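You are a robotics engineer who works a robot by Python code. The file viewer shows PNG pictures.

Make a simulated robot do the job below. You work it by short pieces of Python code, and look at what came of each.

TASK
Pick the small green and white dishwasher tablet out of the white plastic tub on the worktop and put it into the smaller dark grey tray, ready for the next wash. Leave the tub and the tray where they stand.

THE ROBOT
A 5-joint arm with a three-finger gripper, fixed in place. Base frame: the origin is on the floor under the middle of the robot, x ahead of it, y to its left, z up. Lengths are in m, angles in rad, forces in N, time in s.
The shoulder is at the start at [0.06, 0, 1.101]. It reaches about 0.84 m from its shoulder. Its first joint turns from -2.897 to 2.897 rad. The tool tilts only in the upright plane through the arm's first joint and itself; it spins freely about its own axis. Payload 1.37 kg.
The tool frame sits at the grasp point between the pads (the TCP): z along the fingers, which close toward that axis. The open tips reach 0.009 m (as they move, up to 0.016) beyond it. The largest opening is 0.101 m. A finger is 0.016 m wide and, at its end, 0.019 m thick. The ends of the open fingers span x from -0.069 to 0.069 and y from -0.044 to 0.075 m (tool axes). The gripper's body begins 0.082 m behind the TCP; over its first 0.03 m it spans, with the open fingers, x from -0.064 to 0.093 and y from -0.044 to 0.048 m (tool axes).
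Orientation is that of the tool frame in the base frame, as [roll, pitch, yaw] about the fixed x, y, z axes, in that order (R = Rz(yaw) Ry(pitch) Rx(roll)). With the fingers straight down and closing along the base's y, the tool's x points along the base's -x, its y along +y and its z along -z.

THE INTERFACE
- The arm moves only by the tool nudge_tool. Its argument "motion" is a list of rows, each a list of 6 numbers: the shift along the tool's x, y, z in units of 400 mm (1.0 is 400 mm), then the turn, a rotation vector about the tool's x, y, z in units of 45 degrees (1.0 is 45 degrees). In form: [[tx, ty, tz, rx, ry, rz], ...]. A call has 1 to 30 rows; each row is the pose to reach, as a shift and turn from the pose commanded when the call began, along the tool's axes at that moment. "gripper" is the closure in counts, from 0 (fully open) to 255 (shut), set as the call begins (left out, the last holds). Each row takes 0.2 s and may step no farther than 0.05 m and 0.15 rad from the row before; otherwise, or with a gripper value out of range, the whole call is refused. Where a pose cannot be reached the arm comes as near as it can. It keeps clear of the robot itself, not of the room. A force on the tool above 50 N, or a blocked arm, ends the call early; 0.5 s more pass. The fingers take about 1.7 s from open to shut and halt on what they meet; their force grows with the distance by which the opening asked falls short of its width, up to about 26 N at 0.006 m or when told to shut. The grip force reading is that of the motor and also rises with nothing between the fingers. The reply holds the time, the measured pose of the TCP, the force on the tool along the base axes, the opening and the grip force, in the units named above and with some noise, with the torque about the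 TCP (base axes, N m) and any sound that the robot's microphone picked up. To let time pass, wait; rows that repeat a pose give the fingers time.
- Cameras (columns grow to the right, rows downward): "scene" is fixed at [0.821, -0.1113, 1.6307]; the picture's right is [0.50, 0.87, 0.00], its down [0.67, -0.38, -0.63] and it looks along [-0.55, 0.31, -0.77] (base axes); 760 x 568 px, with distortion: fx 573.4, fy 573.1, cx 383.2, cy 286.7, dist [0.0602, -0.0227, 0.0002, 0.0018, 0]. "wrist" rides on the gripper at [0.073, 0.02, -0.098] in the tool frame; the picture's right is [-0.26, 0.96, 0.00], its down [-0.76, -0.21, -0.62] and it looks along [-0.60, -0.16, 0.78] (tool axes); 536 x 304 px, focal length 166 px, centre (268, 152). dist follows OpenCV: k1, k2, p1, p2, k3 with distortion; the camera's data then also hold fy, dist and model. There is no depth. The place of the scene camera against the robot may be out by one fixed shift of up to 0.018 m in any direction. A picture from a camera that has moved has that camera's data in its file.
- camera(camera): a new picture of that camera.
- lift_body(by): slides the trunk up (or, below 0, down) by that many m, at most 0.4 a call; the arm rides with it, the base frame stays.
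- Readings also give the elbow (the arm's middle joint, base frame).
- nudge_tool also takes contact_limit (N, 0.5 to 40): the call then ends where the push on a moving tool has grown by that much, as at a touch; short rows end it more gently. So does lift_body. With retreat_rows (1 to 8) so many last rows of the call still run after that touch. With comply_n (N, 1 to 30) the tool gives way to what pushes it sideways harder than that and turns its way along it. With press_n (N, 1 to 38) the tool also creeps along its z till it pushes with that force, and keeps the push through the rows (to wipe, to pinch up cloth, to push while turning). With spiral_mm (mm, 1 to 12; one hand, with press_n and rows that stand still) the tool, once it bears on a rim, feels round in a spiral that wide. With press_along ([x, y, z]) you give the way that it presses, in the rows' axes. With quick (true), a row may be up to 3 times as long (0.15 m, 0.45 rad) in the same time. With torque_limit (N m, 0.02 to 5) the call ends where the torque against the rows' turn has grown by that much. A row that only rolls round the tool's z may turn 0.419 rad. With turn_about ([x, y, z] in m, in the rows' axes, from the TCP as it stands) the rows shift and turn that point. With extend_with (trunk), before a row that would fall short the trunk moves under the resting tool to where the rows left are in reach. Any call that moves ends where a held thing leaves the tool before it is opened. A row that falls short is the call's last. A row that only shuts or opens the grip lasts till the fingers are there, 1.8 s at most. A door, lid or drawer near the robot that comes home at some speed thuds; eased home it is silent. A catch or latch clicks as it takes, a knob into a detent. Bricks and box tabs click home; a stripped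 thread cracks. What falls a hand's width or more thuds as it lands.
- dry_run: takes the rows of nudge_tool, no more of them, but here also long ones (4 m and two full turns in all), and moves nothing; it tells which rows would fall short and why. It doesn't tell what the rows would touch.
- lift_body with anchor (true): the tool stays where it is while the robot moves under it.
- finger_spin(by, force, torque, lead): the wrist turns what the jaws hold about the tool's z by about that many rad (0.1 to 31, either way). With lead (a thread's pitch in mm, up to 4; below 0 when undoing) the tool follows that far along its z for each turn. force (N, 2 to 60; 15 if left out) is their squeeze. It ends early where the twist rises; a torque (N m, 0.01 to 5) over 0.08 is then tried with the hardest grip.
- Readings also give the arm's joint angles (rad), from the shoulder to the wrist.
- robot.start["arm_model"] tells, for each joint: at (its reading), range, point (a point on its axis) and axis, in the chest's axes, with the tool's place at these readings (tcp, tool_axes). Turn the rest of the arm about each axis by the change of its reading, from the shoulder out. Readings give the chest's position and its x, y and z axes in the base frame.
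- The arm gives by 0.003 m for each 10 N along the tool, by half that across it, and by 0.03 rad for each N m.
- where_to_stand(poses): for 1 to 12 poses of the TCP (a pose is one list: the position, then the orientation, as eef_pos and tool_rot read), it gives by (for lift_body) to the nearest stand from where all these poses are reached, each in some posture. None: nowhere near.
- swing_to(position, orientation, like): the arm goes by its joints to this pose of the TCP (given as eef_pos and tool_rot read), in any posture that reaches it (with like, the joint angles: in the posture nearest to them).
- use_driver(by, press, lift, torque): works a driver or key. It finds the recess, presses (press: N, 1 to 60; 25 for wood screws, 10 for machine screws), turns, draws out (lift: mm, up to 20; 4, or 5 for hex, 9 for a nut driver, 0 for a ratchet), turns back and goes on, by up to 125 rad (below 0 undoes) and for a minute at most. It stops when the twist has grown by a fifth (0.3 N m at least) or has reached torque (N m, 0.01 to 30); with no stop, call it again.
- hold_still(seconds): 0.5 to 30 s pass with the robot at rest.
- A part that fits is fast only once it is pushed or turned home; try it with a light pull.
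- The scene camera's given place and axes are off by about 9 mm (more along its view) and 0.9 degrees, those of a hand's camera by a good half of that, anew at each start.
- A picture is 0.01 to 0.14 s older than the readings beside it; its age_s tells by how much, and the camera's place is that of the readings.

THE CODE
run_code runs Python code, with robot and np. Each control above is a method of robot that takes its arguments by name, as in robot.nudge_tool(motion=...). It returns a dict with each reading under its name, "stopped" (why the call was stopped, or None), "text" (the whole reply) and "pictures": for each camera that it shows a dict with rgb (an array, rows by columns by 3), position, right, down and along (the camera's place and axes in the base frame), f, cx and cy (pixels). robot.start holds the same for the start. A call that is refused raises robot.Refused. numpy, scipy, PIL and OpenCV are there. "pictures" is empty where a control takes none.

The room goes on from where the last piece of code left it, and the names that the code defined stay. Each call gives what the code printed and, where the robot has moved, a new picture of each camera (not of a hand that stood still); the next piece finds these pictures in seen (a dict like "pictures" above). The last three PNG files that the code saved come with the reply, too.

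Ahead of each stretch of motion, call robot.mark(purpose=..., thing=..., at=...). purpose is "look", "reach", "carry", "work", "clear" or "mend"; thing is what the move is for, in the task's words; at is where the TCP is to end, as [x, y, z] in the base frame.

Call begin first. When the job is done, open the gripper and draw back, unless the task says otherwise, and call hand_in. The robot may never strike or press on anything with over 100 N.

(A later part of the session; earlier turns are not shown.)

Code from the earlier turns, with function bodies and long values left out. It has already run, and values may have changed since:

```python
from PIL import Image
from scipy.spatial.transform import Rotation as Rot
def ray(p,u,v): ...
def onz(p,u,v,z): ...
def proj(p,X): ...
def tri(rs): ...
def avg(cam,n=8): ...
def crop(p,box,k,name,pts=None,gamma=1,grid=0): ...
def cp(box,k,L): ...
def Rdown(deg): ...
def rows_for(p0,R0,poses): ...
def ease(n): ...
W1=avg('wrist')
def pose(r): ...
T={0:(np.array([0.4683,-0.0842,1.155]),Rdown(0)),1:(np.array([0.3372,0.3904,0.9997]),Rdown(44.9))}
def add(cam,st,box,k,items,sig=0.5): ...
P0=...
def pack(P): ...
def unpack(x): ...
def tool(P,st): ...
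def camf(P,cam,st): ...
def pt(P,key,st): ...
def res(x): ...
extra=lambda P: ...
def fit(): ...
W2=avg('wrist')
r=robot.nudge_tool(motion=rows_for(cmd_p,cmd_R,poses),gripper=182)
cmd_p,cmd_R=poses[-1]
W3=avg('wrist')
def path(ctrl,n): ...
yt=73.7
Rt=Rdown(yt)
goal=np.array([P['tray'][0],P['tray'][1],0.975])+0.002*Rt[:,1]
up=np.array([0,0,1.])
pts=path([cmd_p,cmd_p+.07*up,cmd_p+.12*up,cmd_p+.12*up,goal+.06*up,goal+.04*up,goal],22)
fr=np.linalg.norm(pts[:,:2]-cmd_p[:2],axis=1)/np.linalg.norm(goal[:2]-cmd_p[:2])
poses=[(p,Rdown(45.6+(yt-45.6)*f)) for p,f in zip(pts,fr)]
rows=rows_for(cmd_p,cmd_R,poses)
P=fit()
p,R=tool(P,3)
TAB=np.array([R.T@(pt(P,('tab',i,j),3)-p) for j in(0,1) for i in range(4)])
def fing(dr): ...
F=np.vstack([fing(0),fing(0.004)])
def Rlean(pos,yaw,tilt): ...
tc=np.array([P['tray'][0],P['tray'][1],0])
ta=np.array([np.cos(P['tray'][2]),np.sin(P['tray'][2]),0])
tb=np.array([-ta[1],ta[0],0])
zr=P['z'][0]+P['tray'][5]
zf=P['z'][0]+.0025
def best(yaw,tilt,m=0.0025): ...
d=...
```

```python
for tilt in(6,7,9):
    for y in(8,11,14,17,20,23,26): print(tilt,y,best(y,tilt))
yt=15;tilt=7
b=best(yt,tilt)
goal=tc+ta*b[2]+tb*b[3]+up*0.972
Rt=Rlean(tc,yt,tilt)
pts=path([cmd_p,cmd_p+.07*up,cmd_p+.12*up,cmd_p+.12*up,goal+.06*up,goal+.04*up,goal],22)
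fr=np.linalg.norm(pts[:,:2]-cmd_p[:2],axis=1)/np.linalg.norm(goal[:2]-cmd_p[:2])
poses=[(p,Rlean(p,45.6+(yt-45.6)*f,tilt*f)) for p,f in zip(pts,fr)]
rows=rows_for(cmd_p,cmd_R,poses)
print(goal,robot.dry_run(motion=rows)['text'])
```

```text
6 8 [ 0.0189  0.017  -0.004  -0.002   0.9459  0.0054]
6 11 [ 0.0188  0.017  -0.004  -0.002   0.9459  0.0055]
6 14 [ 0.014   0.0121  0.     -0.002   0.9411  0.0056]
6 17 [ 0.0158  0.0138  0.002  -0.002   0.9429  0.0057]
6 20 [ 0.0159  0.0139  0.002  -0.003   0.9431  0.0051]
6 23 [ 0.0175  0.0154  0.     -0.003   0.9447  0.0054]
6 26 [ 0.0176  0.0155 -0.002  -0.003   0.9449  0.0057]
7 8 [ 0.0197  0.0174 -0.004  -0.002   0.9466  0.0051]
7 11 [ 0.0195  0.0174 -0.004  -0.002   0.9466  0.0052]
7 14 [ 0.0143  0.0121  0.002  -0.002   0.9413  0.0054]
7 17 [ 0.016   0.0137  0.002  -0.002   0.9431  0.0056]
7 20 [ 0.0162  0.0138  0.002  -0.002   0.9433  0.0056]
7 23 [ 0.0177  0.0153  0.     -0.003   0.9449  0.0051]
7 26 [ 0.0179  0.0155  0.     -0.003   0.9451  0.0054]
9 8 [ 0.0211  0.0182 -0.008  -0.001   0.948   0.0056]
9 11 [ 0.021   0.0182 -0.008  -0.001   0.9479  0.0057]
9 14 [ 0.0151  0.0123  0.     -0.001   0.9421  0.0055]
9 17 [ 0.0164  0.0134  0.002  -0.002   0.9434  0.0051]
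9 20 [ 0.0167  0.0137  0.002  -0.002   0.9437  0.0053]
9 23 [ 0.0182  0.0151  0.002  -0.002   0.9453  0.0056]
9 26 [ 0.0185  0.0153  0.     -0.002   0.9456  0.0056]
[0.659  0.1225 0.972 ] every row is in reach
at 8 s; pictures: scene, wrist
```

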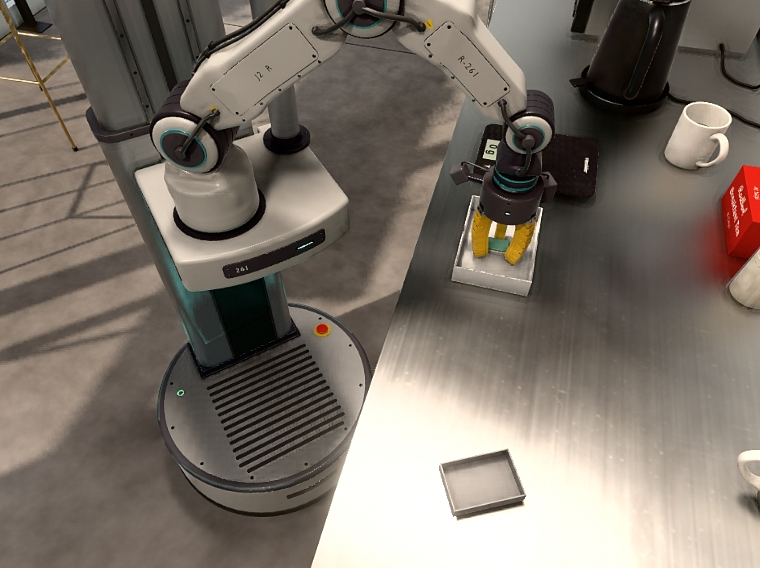

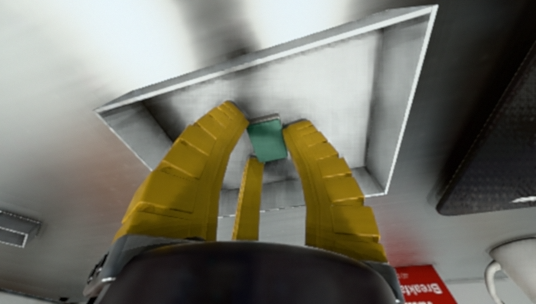

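```python
yt=14;tilt=6.5
goal=tc+ta*0.001+tb*-0.002+up*0.970
pts=path([cmd_p,cmd_p+.07*up,cmd_p+.12*up,cmd_p+.12*up,goal+.06*up,goal+.04*up,goal],22)
fr=np.linalg.norm(pts[:,:2]-cmd_p[:2],axis=1)/np.linalg.norm(goal[:2]-cmd_p[:2])
poses=[(p,Rlean(p,45.6+(yt-45.6)*f,tilt*f)) for p,f in zip(pts,fr)]
rows=rows_for(cmd_p,cmd_R,poses)
assert 'every row is in reach' in robot.dry_run(motion=rows)['text']
robot.mark(purpose="carry",thing="dishwasher tablet",at=goal.tolist())
r=robot.nudge_tool(motion=rows)
cmd_p,cmd_R=poses[-1]
print(goal,Rot.from_matrix(cmd_R).as_euler('xyz'),r['text'])
S4=avg('scene');W4=avg('wrist');r4=r
crop(W4,(180,50,360,200),7,'a.png')
crop(S4,(420,410,550,530),9,'b.png')
```

```text
[0.6587 0.1216 0.97  ] [-3.1363  0.1133 -2.8969] clock: 9.5
eef_pos: [0.3626, 0.3593, 1.0058]
tool_rot: [-3.14, 0.009, -2.375]
wrist_force: [-0.2, 0.1, -1.3]
wrist_torque: [0.03, 0.03, -0.02]
grip_width: 0.0188
grasp_force: 3.9
joint angles: [-0.867, 0.627, 0.0, 1.517, 0.0, 0.988, 0.099]
elbow: [0.2062, 0.1745, 1.3529]
joints allow a turn about the tool's z of: [2.793, -2.967]
trunk travel left (down, up): [-0.5, 0.09]
chest position: [0.0004, 0.0022, 1.1013]
chest axes: [[1.0, 0.0, 0.0003], [0.0, 1.0, -0.0018], [-0.0003, 0.0018, 1.0]]
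stopped in row 8: the held thing left the tool; the commanded pose is now the measured one
at 10 s; pictures: scene, wrist, a.png, b.png
```

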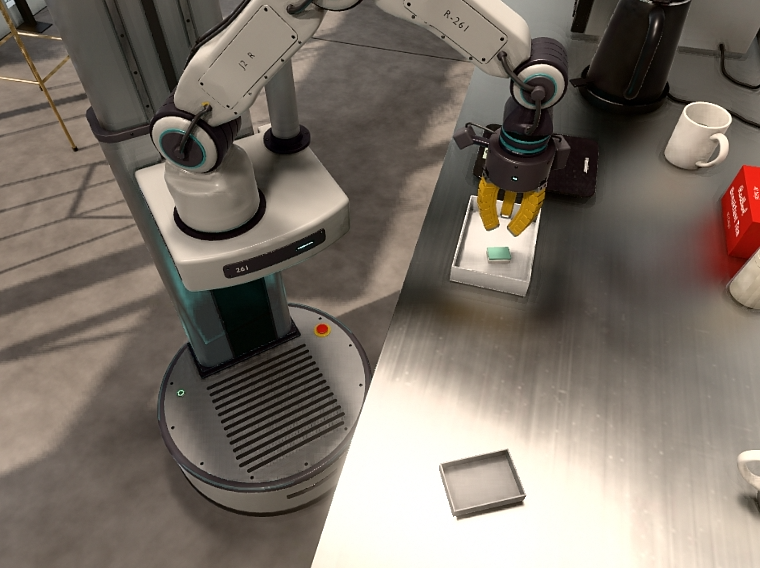

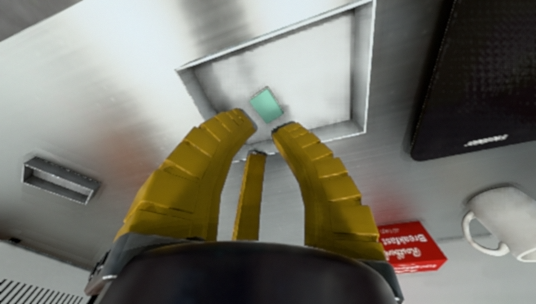

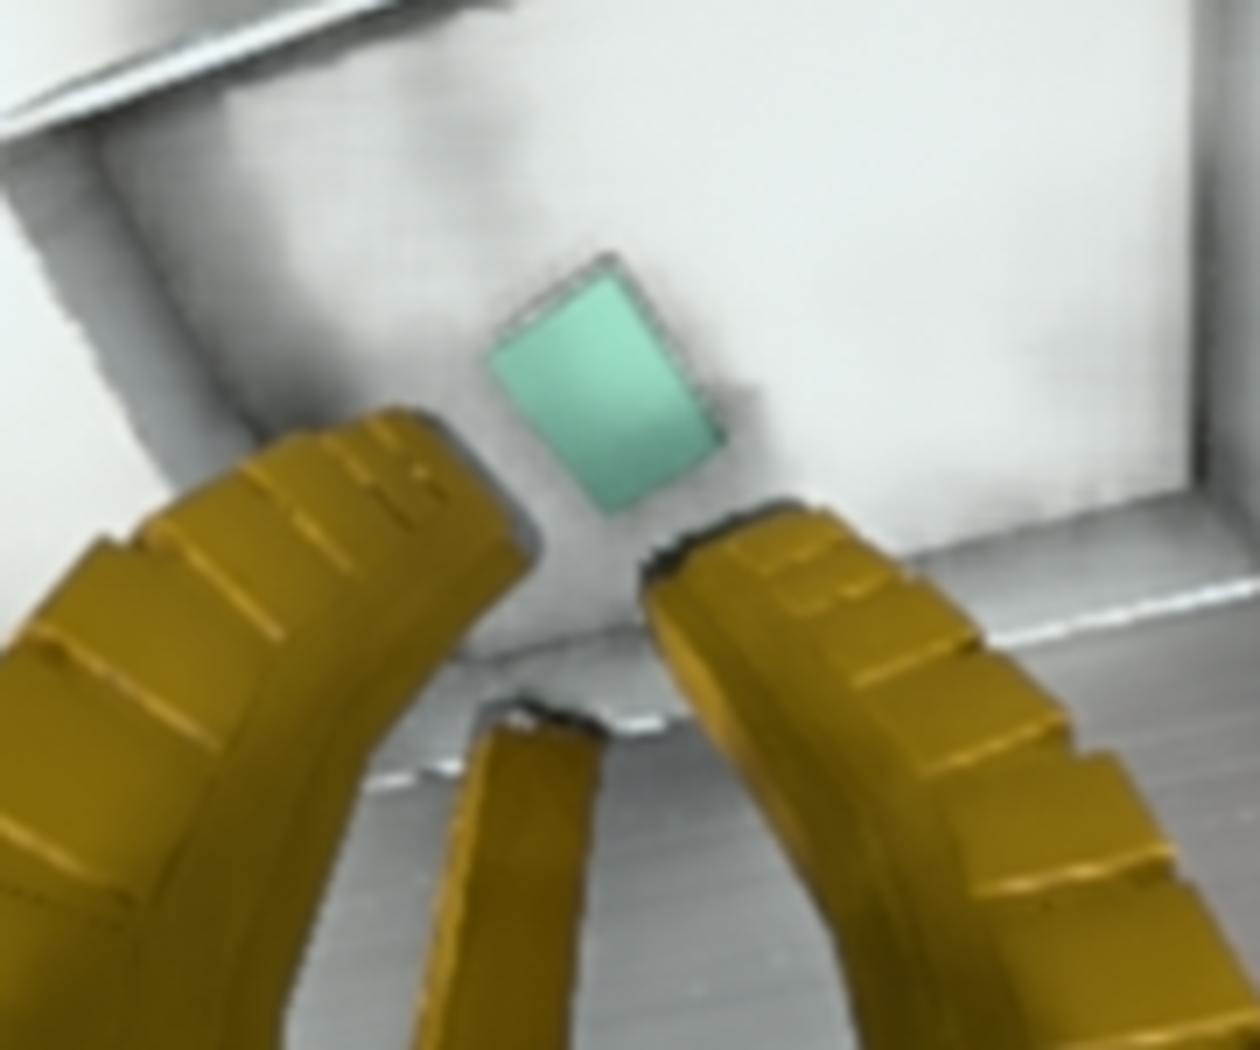

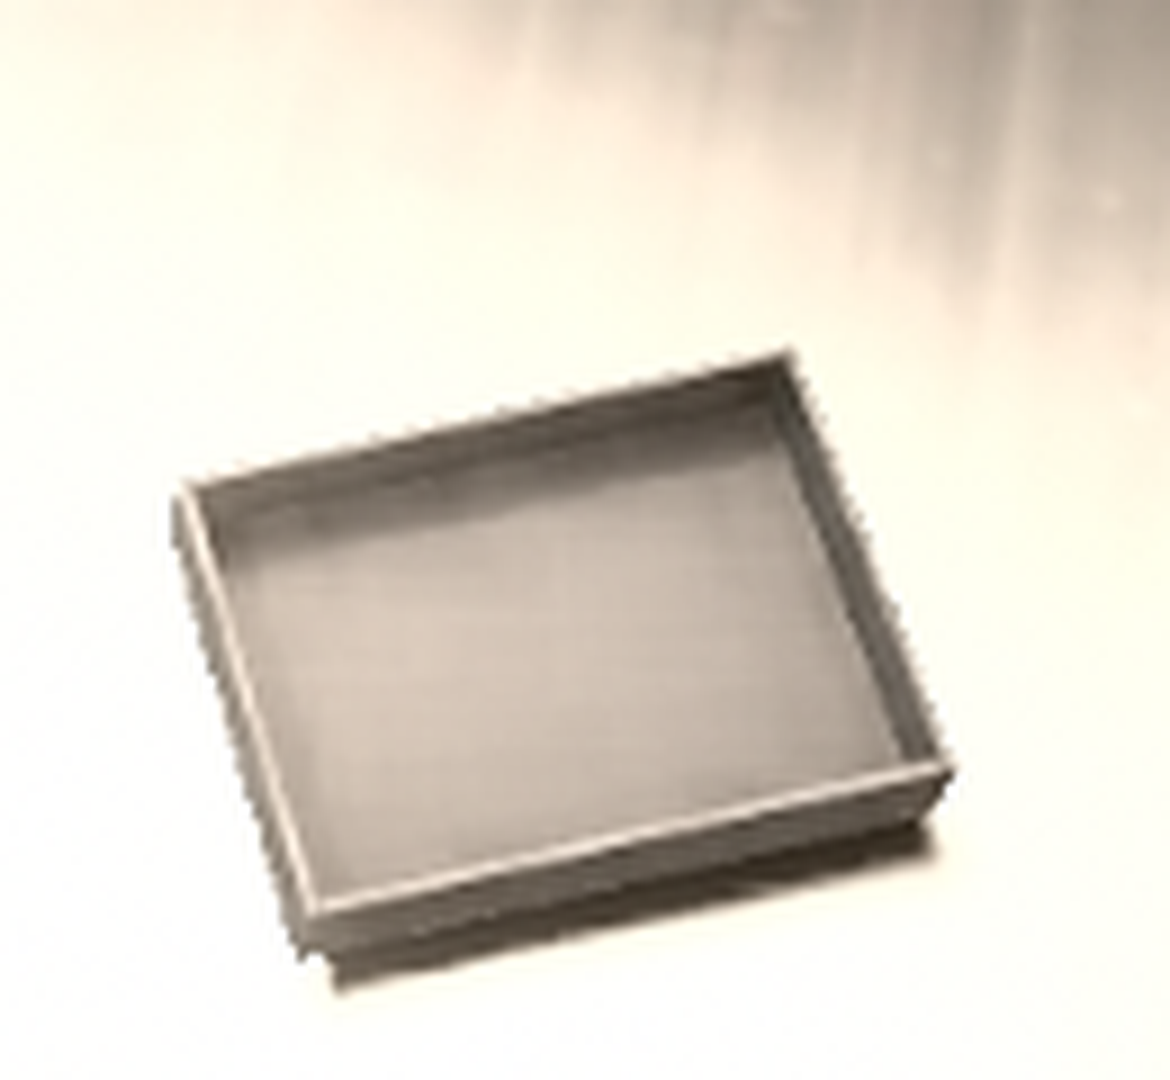

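```python
q=robot.camera(camera='wrist');print(q['text']);print([k for k in q])
S4=avg('scene');W4=avg('wrist')
crop(S4,(440,185,555,305),9,'a.png')
def tile(ps,box,k,name,gamma=0.6):
    ims=[Image.fromarray((255*(p['rgb']/255.)**gamma).astype(np.uint8)).crop(box).resize(((box[2]-box[0])*k,(box[3]-box[1])*k),Image.LANCZOS) for p in ps]
    w,h=ims[0].size;o=Image.new('RGB',(2*w,h*((len(ims)+1)//2)))
    for i,m in enumerate(ims):o.paste(m,((i%2)*w,(i//2)*h))
    o.save(name)
tile([W1,W2,W3,W4],(110,70,400,260),3,'b.png')
tile([W2,W3],(225,95,315,185),10,'c.png',0.7)
```

```text
taken
['stopped', 'text', 'taken', 'pictures']
at 10 s; pictures: a.png, b.png, c.png
```

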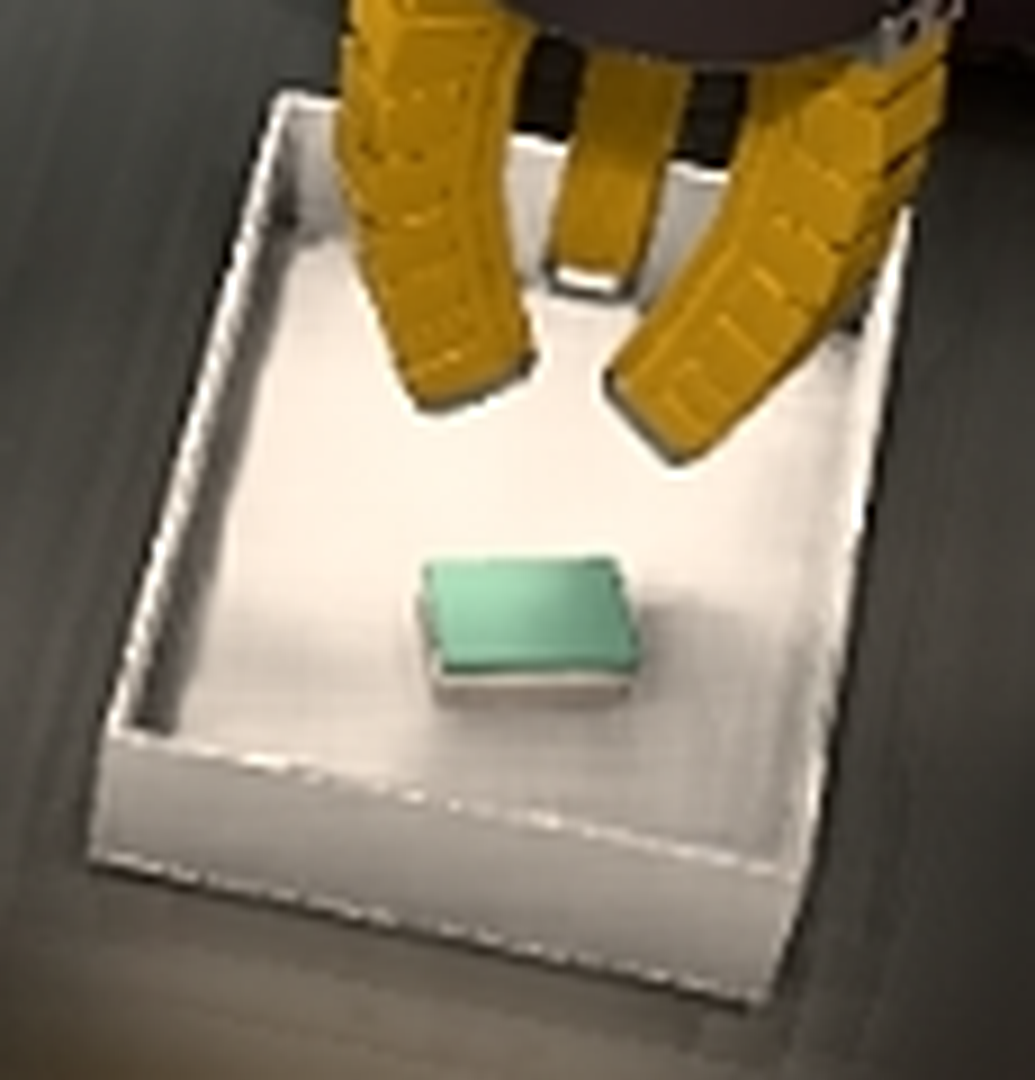

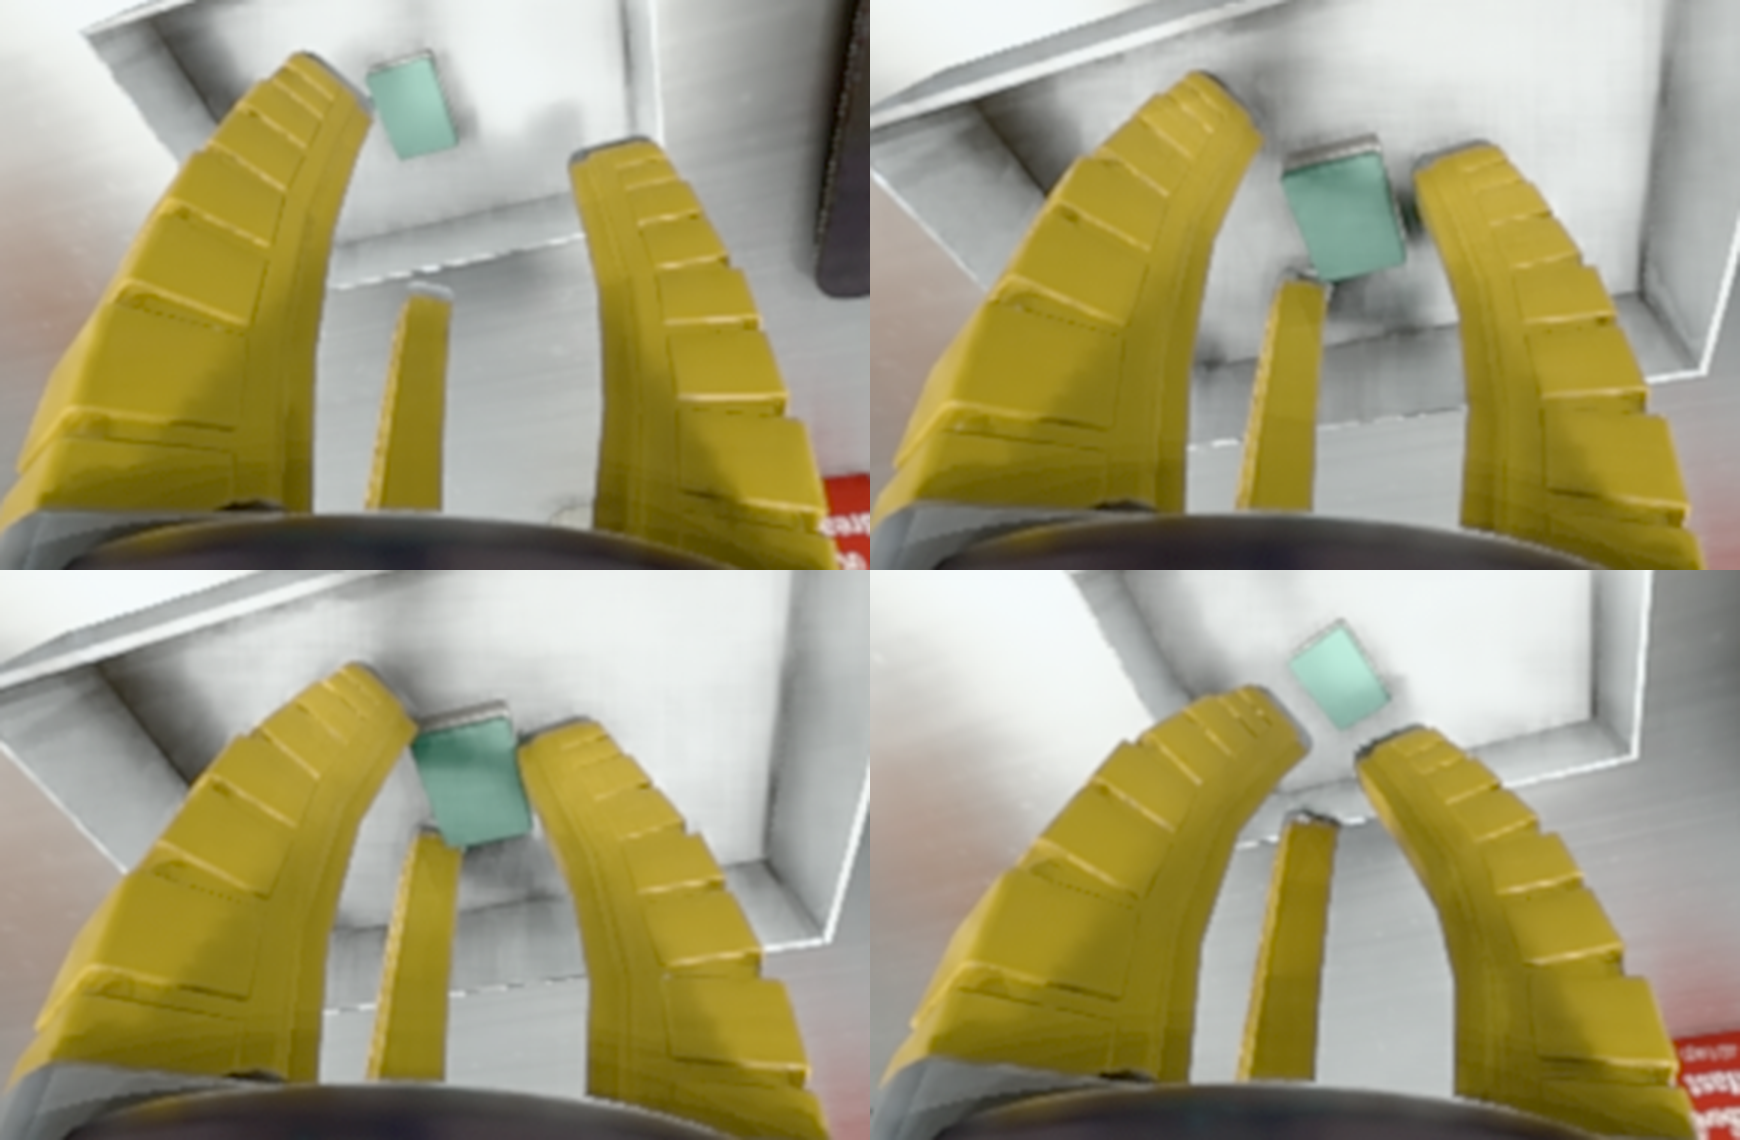

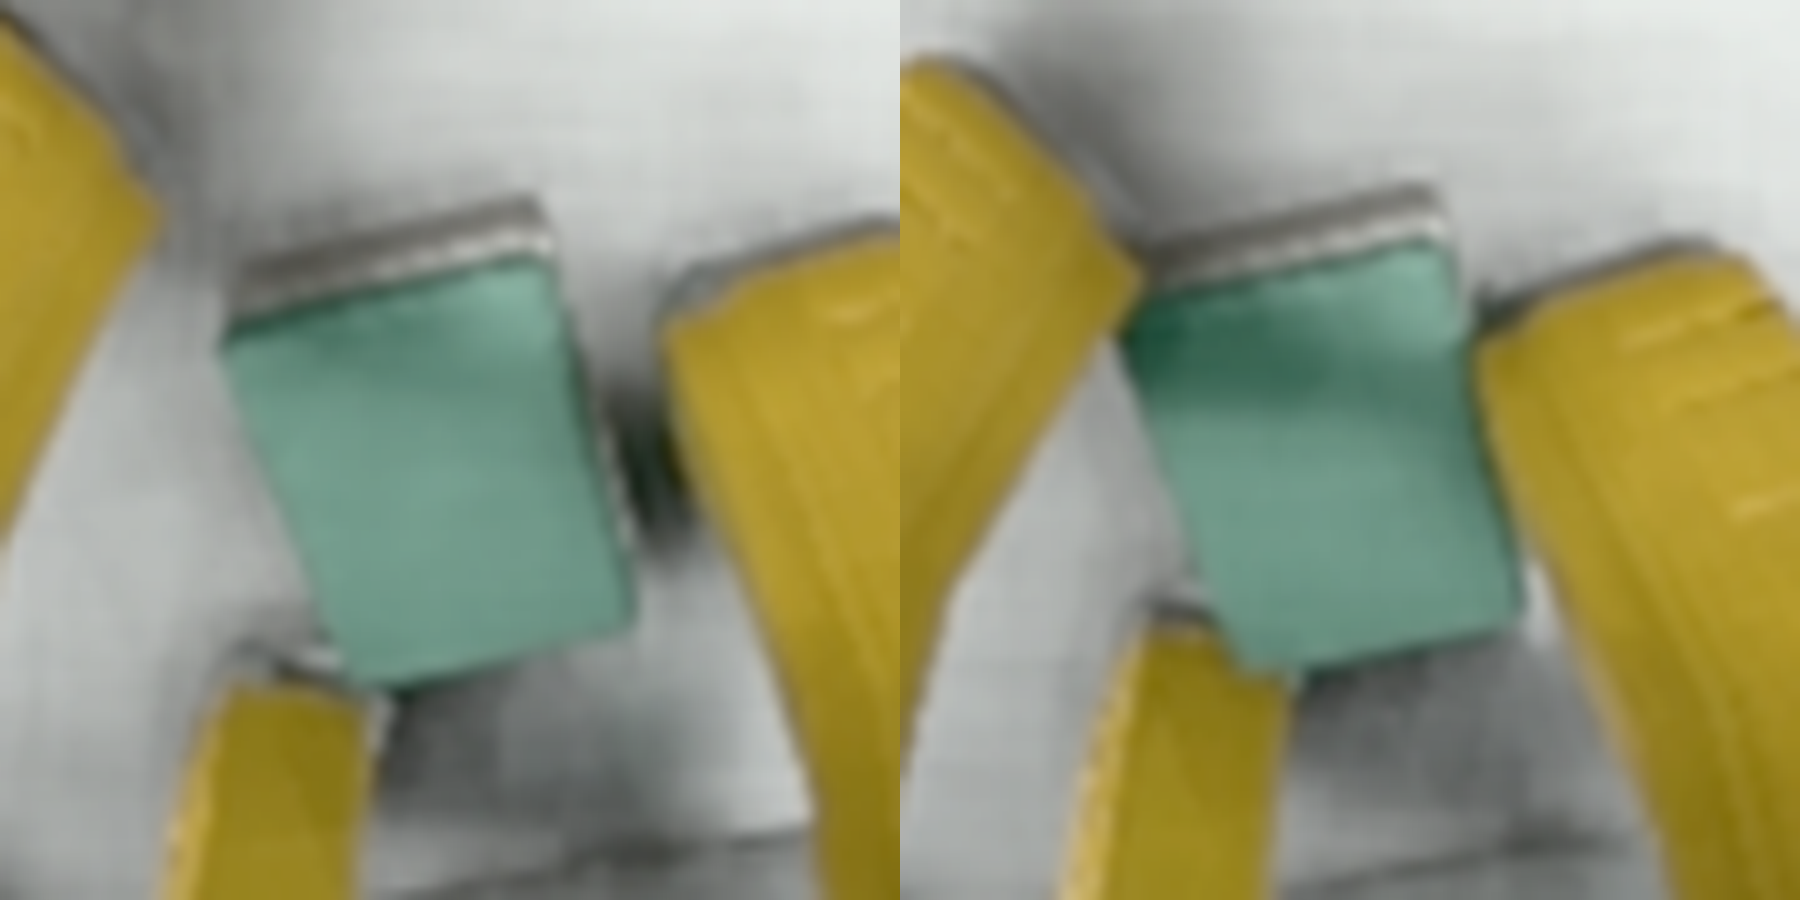

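```python
r4=r
T[4]=pose(r4);P0['d4']=[0]*6;P0['f4']=[.011,.006,.028,.014];P0['tab2']=[.36,.365,1.05];P0['tub2']=[.346,.374,.79]
_pt=pt
def pt(P,key,st):
    n=key[0]
    if n[:3] in('tab','tub') and len(n)==4:
        Q=dict(P);Q[n[:3]]=np.r_[P[n],P[n[:3]][3:]];return _pt(Q,(n[:3],)+key[1:],st)
    return _pt(P,key,st)
add('W',4,(180,50),7,[(('tab2',3,1),(486,358)),(('tab2',0,1),(612,268)),(('tab2',1,1),(725,440)),(('tab2',2,1),(611,518))])
add('S',4,(440,185),9,[(('tab2',0,1),(424,563)),(('tab2',1,1),(617,557)),(('tab2',2,1),(640,657)),(('tab2',3,1),(443,663)),(('tub2',3,1),(118,733)),(('tub2',2,1),(803,875)),(('tub2',0,1),(283,93)),(('tub2',2,0),(768,1003)),(('tub2',3,0),(88,858))])
add('W',4,(0,0),1,[(('tub2',3,1),(176,69)),(('tub2',1,1),(365,132.5))],1.0)
add('W',4,(180,50),7,[(('C',0,1),(530,565)),(('C',1,1),(405,408)),(('A',0,-1),(645,592)),(('A',1,-1),(822,510)),(('B',0,1),(488,732)),(('B',0,-1),(603,742))],1.2)
add('S',4,(440,185),9,[(('A',0,-1),(555,263)),(('A',0,1),(635,277)),(('C',1,-1),(420,402)),(('C',0,-1),(528,355)),(('B',0,1),(608,382)),(('B',1,1),(683,455))],0.8)
P=fit()
def tub_clear(P,p,R,dr,key='tub2'):
    G=fing(dr)@R.T+p;b=P[key];a=np.array([np.cos(b[2]),np.sin(b[2]),0]);c=np.array([-a[1],a[0],0]);G=G-np.array([b[0],b[1],0])
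    return .058-np.abs(G@a).max(),.0825-np.abs(G@c).max()
yaw=np.degrees(P['tab2'][2]);Rg=Rdown(yaw);goal=np.array([P['tab2'][0],P['tab2'][1],0.9275])-0.0059*Rg[:,1]
print(yaw,goal,[tub_clear(P,goal,Rg,dr) for dr in(0,.004,.006,.008)])
```

```text
st [-0.0028 -0.0031 -0.0113] +- [0.0029 0.0021 0.0049]
sr [ 0.0012 -0.0168  0.0063] +- [0.0032 0.0038 0.0027]
wt [ 0.0005  0.0066 -0.001 ] +- [0.0006 0.0004 0.0039]
wr [ 0.0065 -0.0027  0.0032] +- [0.0024 0.0035 0.0027]
z [0.9055] +- [0.004]
fl [0.0033] +- [0.0006]
tab [0.3467 0.375  0.7902 0.0352 0.0246 0.0117] +- [0.0005 0.0005 0.007  0.0003 0.0003 0.0005]
tub [0.3468 0.3748 0.79   0.1187 0.1675 0.0349] +- [0.0005 0.0005 0.0034 0.0005 0.0007 0.0007]
tray [0.6565 0.1213 1.2877 0.0886 0.0582 0.0182] +- [0.0012 0.0011 0.0057 0.0006 0.0006 0.0009]
f0 [0.0598 0.009  0.0784 0.0002] +- [0.0006 0.004  0.0005 0.004 ]
f1 [0.0327 0.0128 0.0528 0.0141] +- [0.0005 0.004  0.0005 0.004 ]
hw [0.0071] +- [0.0002]
d0 [-0.      0.0001  0.0002 -0.0001 -0.0003 -0.0004] +- [0.0007 0.0007 0.0007 0.0019 0.0019 0.0019]
d1 [-0.0001  0.0001  0.001  -0.0003 -0.0006  0.0004] +- [0.0004 0.0004 0.0006 0.0019 0.0019 0.0018]
d2 [-0.0002 -0.0004 -0.0008 -0.0003  0.0002 -0.0008] +- [0.0004 0.0004 0.0005 0.0019 0.002  0.0019]
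f2 [0.0257 0.0111 0.046  0.0147] +- [0.0005 0.004  0.0005 0.004 ]
d3 [ 0.0001 -0.0004 -0.0001 -0.      0.      0.0003] +- [0.0005 0.0005 0.0006 0.002  0.002  0.002 ]
f3 [0.0187 0.0105 0.0387 0.016 ] +- [0.0005 0.004  0.0005 0.004 ]
d4 [ 0.0002  0.0006 -0.0002  0.0002  0.0001  0.0004] +- [0.0005 0.0005 0.0006 0.0019 0.002  0.002 ]
f4 [0.0116 0.0083 0.0304 0.0155] +- [0.0005 0.004  0.0006 0.0041]
tab2 [0.3638 0.3647 1.1013] +- [0.0006 0.0006 0.0125]
tub2 [0.3466 0.3724 0.7884] +- [0.0006 0.0006 0.0051]
('W', 1, ('tub', 0, 1)) [ 0.4473 -1.3655]
('W', 1, ('tray', 2, 0)) [-1.5109  0.0557]
('W', 1, ('A', 1, -1)) [-1.2577 -0.5438]
('S', 0, ('B', 1, 1)) [1.0511 0.9845]
('S', 0, ('B', 1, -1)) [-1.2311  1.1377]
('S', 0, ('B', 0, -1)) [ 0.0288 -3.0914]
('S', 0, ('A', 0, 1)) [-0.0064  1.6619]
('W', 0, ('C', 0, 1)) [ 0.0145 -1.7941]
('W', 0, ('A', 1, -1)) [-0.8273  1.5406]
('W', 2, ('B', 0, -1)) [0.5172 1.0146]
('W', 3, ('A', 1, -1)) [-1.5663 -0.4045]
('S', 3, ('C', 1, -1)) [-1.3176  0.1774]
('W', 4, ('tub2', 3, 1)) [-0.1598  1.2593]
('W', 4, ('A', 0, -1)) [ 1.3796 -0.8645]
('S', 4, ('B', 0, 1)) [-0.0427 -1.2721]
51.56439769669433
63.10082095543087 [0.369  0.362  0.9275] [(np.float64(0.004168197852455216), np.float64(0.020763935044418265)), (np.float64(0.0018527790142254946), np.float64(0.01900627015707404)), (np.float64(0.0007037416939550956), np.float64(0.01813402081767093)), (np.float64(-0.00044082254891555234), np.float64(0.01726516705014193))]
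at 10 s; pictures: none, as the robot has not moved
```

```python
cmd_p,cmd_R=pose(r4);cmd_p=cmd_p+P['d4'][:3]
y0=np.degrees(r4['tool_rot'][2])+180
yaw=np.degrees(P['tab2'][2])-60
eB=np.array([np.cos(np.radians(yaw-30)),np.sin(np.radians(yaw-30)),0])
goal=np.array([P['tab2'][0],P['tab2'][1],0.928])-0.006*eB
poses=[];n=14
for i,e in enumerate(ease(n)):
    t=min(1,(i+1)/9);h=3*t*t-2*t**3
    p=cmd_p+(goal-cmd_p)*np.array([h,h,e**1.4]);poses.append((p,Rdown(y0+(yaw-y0)*h)))
    print(p,np.array(tub_clear(P,*poses[-1],0.0085)))
rows=rows_for(cmd_p,cmd_R,poses)
assert 'every row is in reach' in robot.dry_run(motion=rows)['text']
assert all(min(tub_clear(P,p,R,0.0085))>0.006 for p,R in poses if p[2]<0.97)
robot.mark(purpose="mend",thing="dishwasher tablet",at=goal.tolist())
r=robot.nudge_tool(motion=rows,gripper=130)
cmd_p,cmd_R=poses[-1]
print(goal,r['text'])
S5=avg('scene');W5=avg('wrist');r5=r
crop(W5,(180,70,360,220),7,'a.png')
crop(S5,(445,185,555,300),10,'b.png')
```

```text
[0.3627 0.3601 1.0054] [0.0092 0.0289]
[0.3623 0.3608 1.0043] [0.0104 0.0273]
[0.3617 0.3618 1.0017] [0.0114 0.0253]
[0.361  0.363  0.9976] [0.0112 0.0233]
[0.3603 0.3642 0.9918] [0.0116 0.0218]
[0.3596 0.3654 0.9846] [0.0123 0.0209]
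[0.359  0.3664 0.9762] [0.0122 0.0207]
[0.3586 0.3671 0.9671] [0.0124 0.0208]
[0.3584 0.3674 0.9577] [0.0125 0.0209]
[0.3584 0.3674 0.9487] [0.0125 0.0209]
[0.3584 0.3674 0.9405] [0.0125 0.0209]
[0.3584 0.3674 0.934 ] [0.0125 0.0209]
[0.3584 0.3674 0.9296] [0.0125 0.0209]
[0.3584 0.3674 0.928 ] [0.0125 0.0209]
[0.3584 0.3674 0.928 ] clock: 12.6
eef_pos: [0.3579, 0.3673, 0.9272]
tool_rot: [-3.141, 0.003, -3.086]
wrist_force: [0.2, -1.1, 0.2]
wrist_torque: [-0.02, 0.02, 0.01]
grip_width: 0.0486
grasp_force: 3.2
joint angles: [-0.885, 0.759, 0.0, 1.585, 0.0, 0.796, 0.829]
elbow: [0.2201, 0.1983, 1.3238]
joints allow a turn about the tool's z of: [2.094, -3.84]
trunk travel left (down, up): [-0.5, 0.09]
chest position: [0.0004, 0.0019, 1.1013]
chest axes: [[1.0, 0.0, 0.0003], [0.0, 1.0, -0.0017], [-0.0003, 0.0017, 1.0]]
at 13 s; pictures: scene, wrist, a.png, b.png
```

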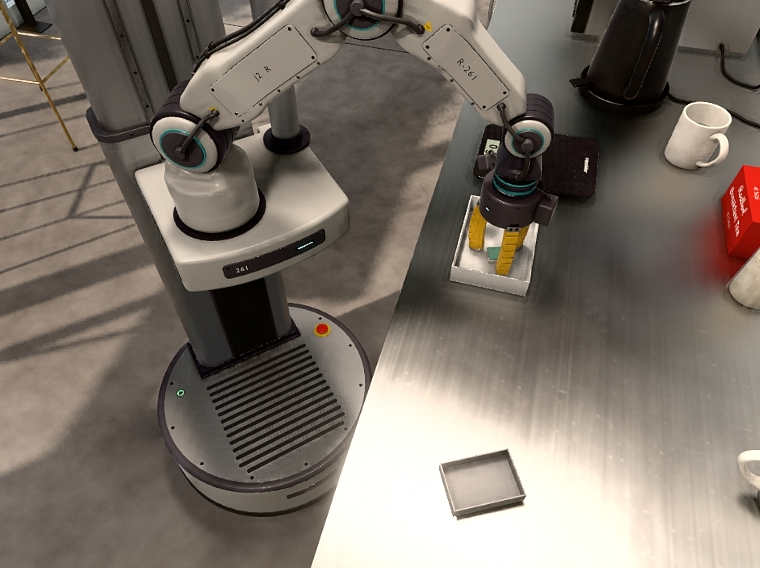

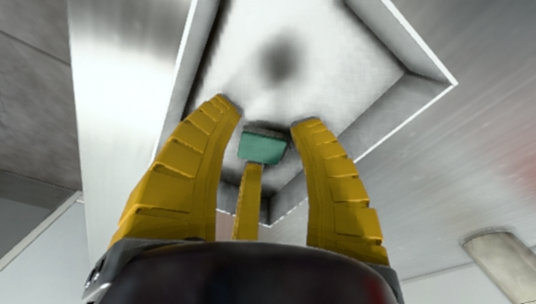

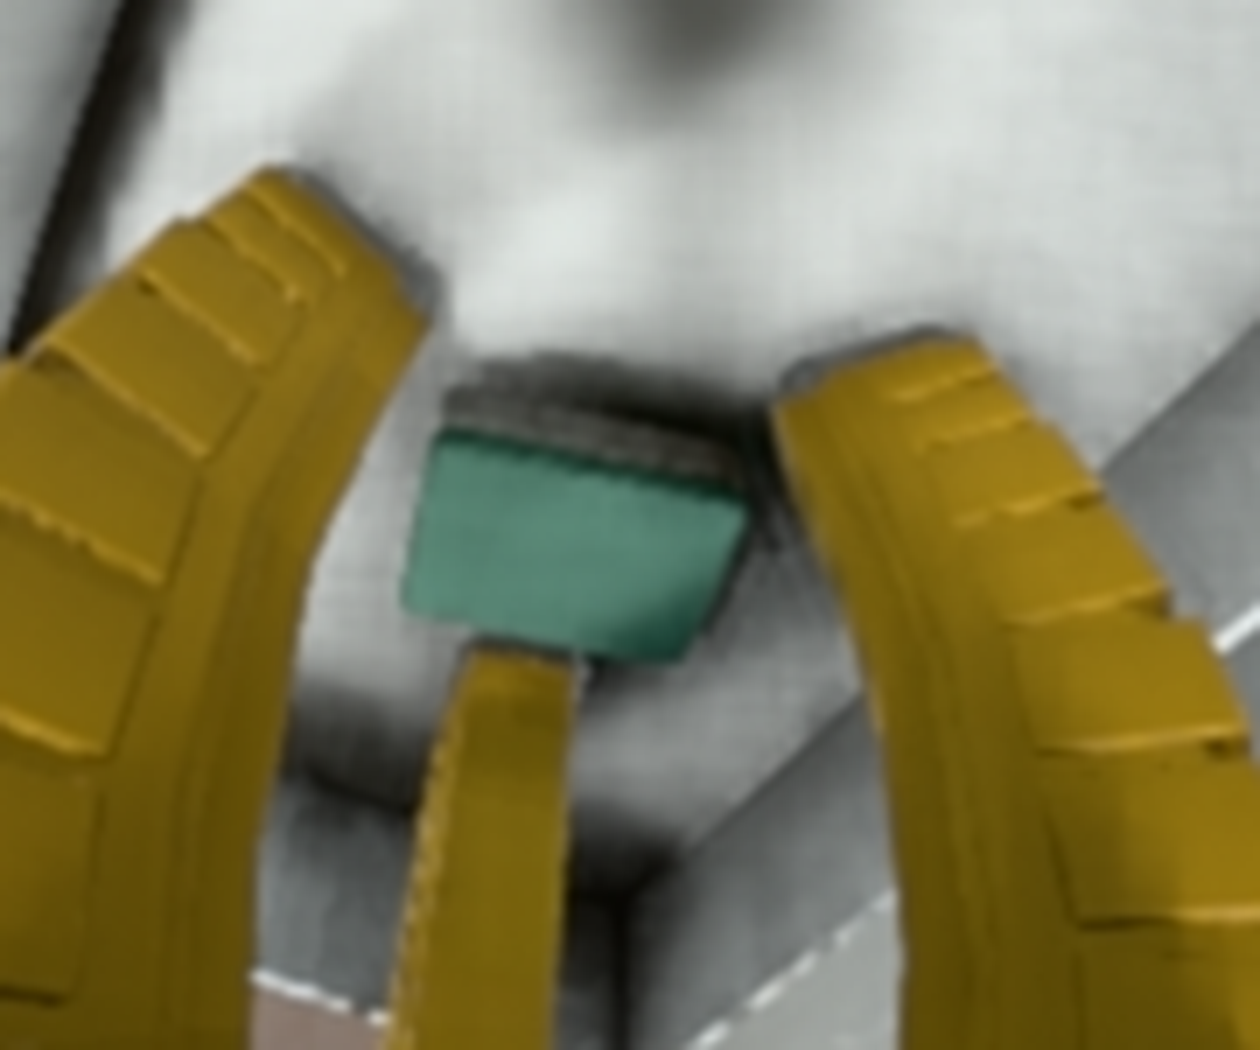

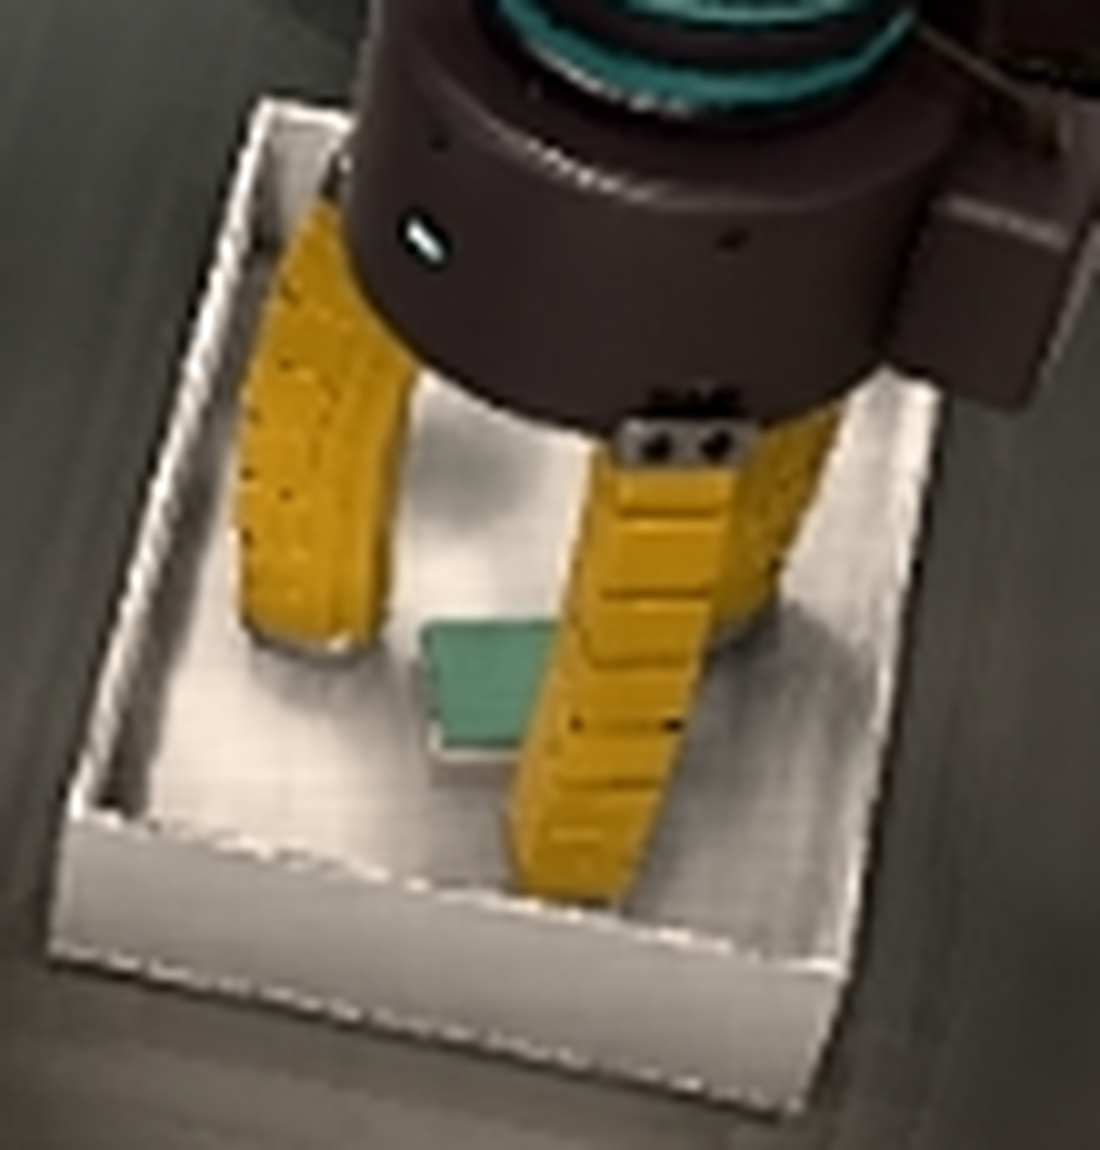

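```python
goal=cmd_p-0.006*up
robot.mark(purpose="mend",thing="dishwasher tablet",at=goal.tolist())
poses=[(cmd_p-0.001*k*up,cmd_R) for k in(1,2,3,4,5,6,6)]
r=robot.nudge_tool(motion=rows_for(cmd_p,cmd_R,poses),contact_limit=2)
print(r['text'])
S6=avg('scene');W6=avg('wrist');r6=r
tile([W5,W6],(205,85,335,185),7,'a.png',0.7)
tile([S5,S6],(455,220,535,285),11,'b.png',1)
```

```text
clock: 13.6
eef_pos: [0.3584, 0.3676, 0.9272]
tool_rot: [-3.141, 0.003, -3.086]
wrist_force: [-0.5, -0.4, 2.0]
wrist_torque: [-0.05, 0.07, 0.03]
grip_width: 0.0476
grasp_force: 2.7
joint angles: [-0.885, 0.761, 0.0, 1.58, 0.0, 0.799, 0.829]
elbow: [0.2244, 0.1985, 1.3242]
joints allow a turn about the tool's z of: [2.094, -3.84]
trunk travel left (down, up): [-0.5, 0.09]
chest position: [0.0003, 0.002, 1.1013]
chest axes: [[1.0, 0.0, 0.0003], [0.0, 1.0, -0.0017], [-0.0003, 0.0017, 1.0]]
stopped in row 2: the force on the tool changed by as much as was asked; the commanded pose now lies on the row's line, as far along as the tool got
at 14 s; pictures: scene, wrist, a.png, b.png
```

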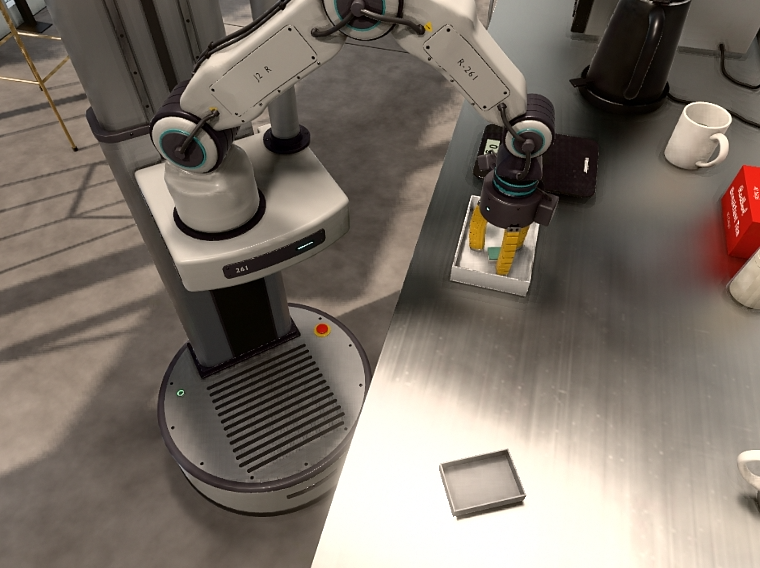

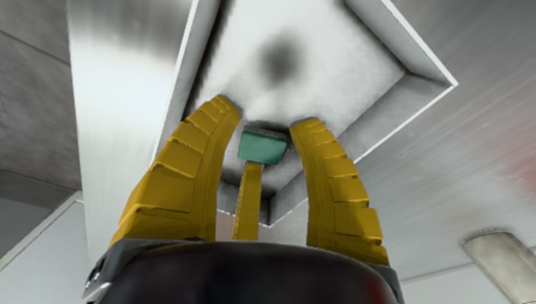

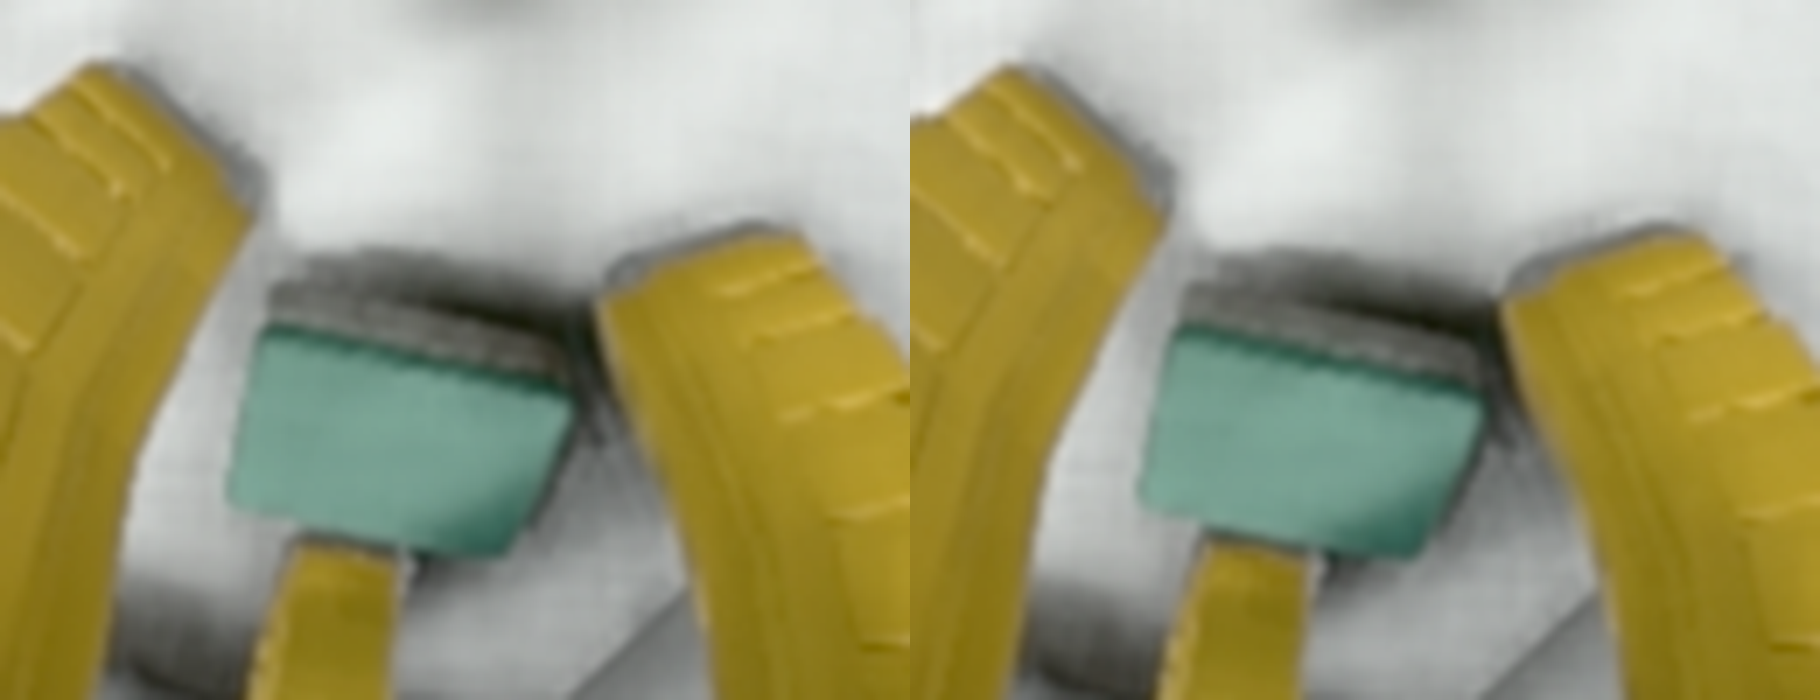

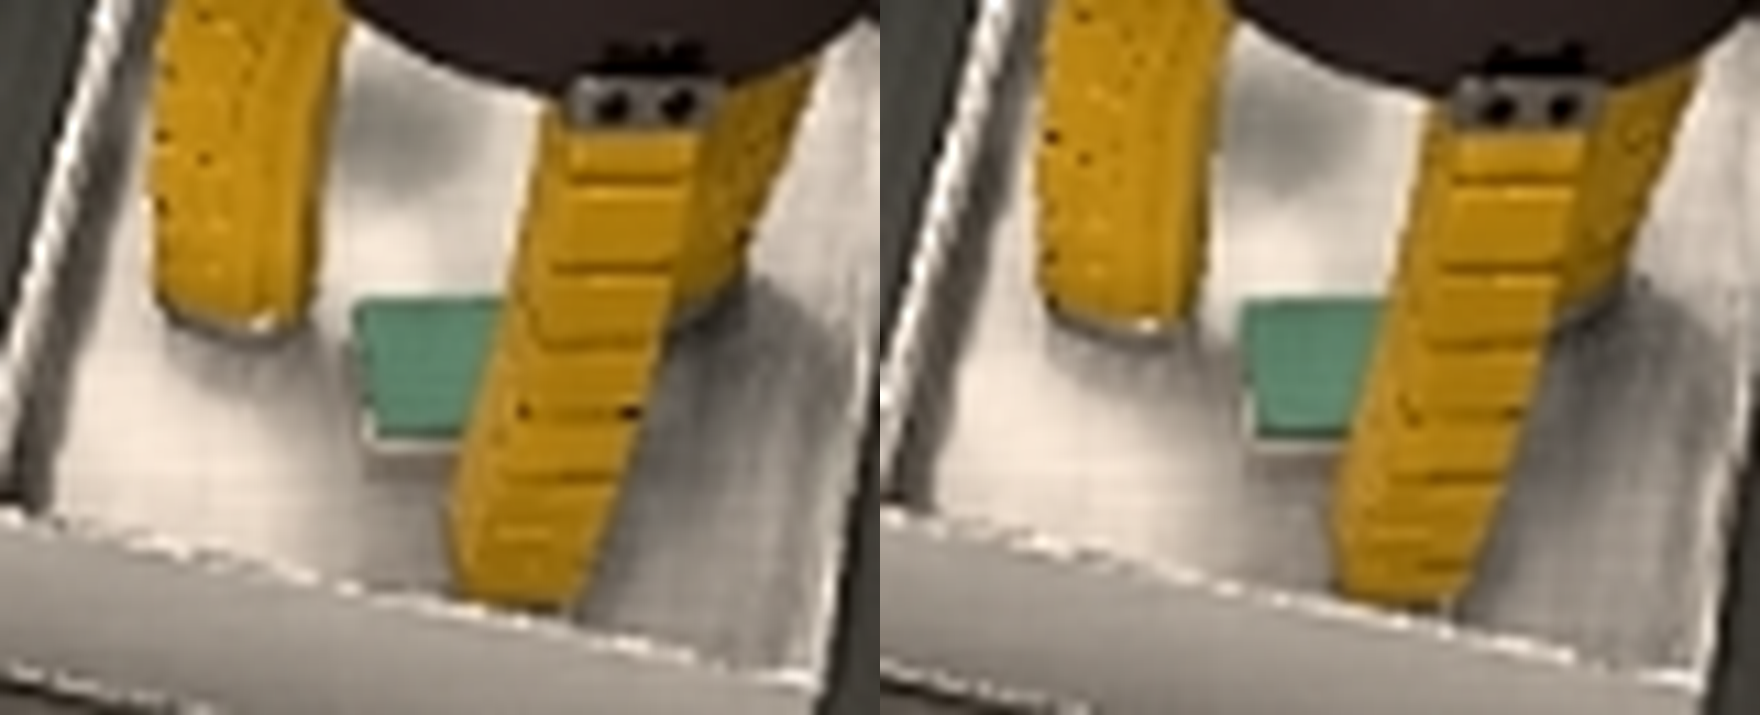

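```python
cmd_p=np.array([cmd_p[0],cmd_p[1],0.9270])
goal=cmd_p+0.0005*up
robot.mark(purpose="mend",thing="dishwasher tablet",at=goal.tolist())
r=robot.nudge_tool(motion=rows_for(cmd_p,cmd_R,[(goal,cmd_R)]*5),gripper=171)
cmd_p=goal
print(r['text'])
S7=avg('scene');W7=avg('wrist');r7=r
tile([W6,W7],(205,85,335,185),7,'a.png',0.7)
tile([S6,S7],(455,220,535,285),11,'b.png',1)
```

```text
clock: 14.6
eef_pos: [0.3605, 0.3665, 0.9283]
tool_rot: [-3.139, 0.001, -3.086]
wrist_force: [0.5, -0.1, 0.2]
wrist_torque: [0.0, 0.03, 0.03]
grip_width: 0.0344
grasp_force: 8.5
joint angles: [-0.883, 0.761, 0.0, 1.574, 0.0, 0.805, 0.827]
elbow: [0.2246, 0.1991, 1.3204]
joints allow a turn about the tool's z of: [2.094, -3.84]
trunk travel left (down, up): [-0.5, 0.09]
chest position: [0.0004, 0.002, 1.1013]
chest axes: [[1.0, 0.0, 0.0003], [0.0, 1.0, -0.0017], [-0.0003, 0.0017, 1.0]]
stopped in row 1: the held thing left the tool; the commanded pose is now the measured one
at 15 s; pictures: scene, wrist, a.png, b.png
```

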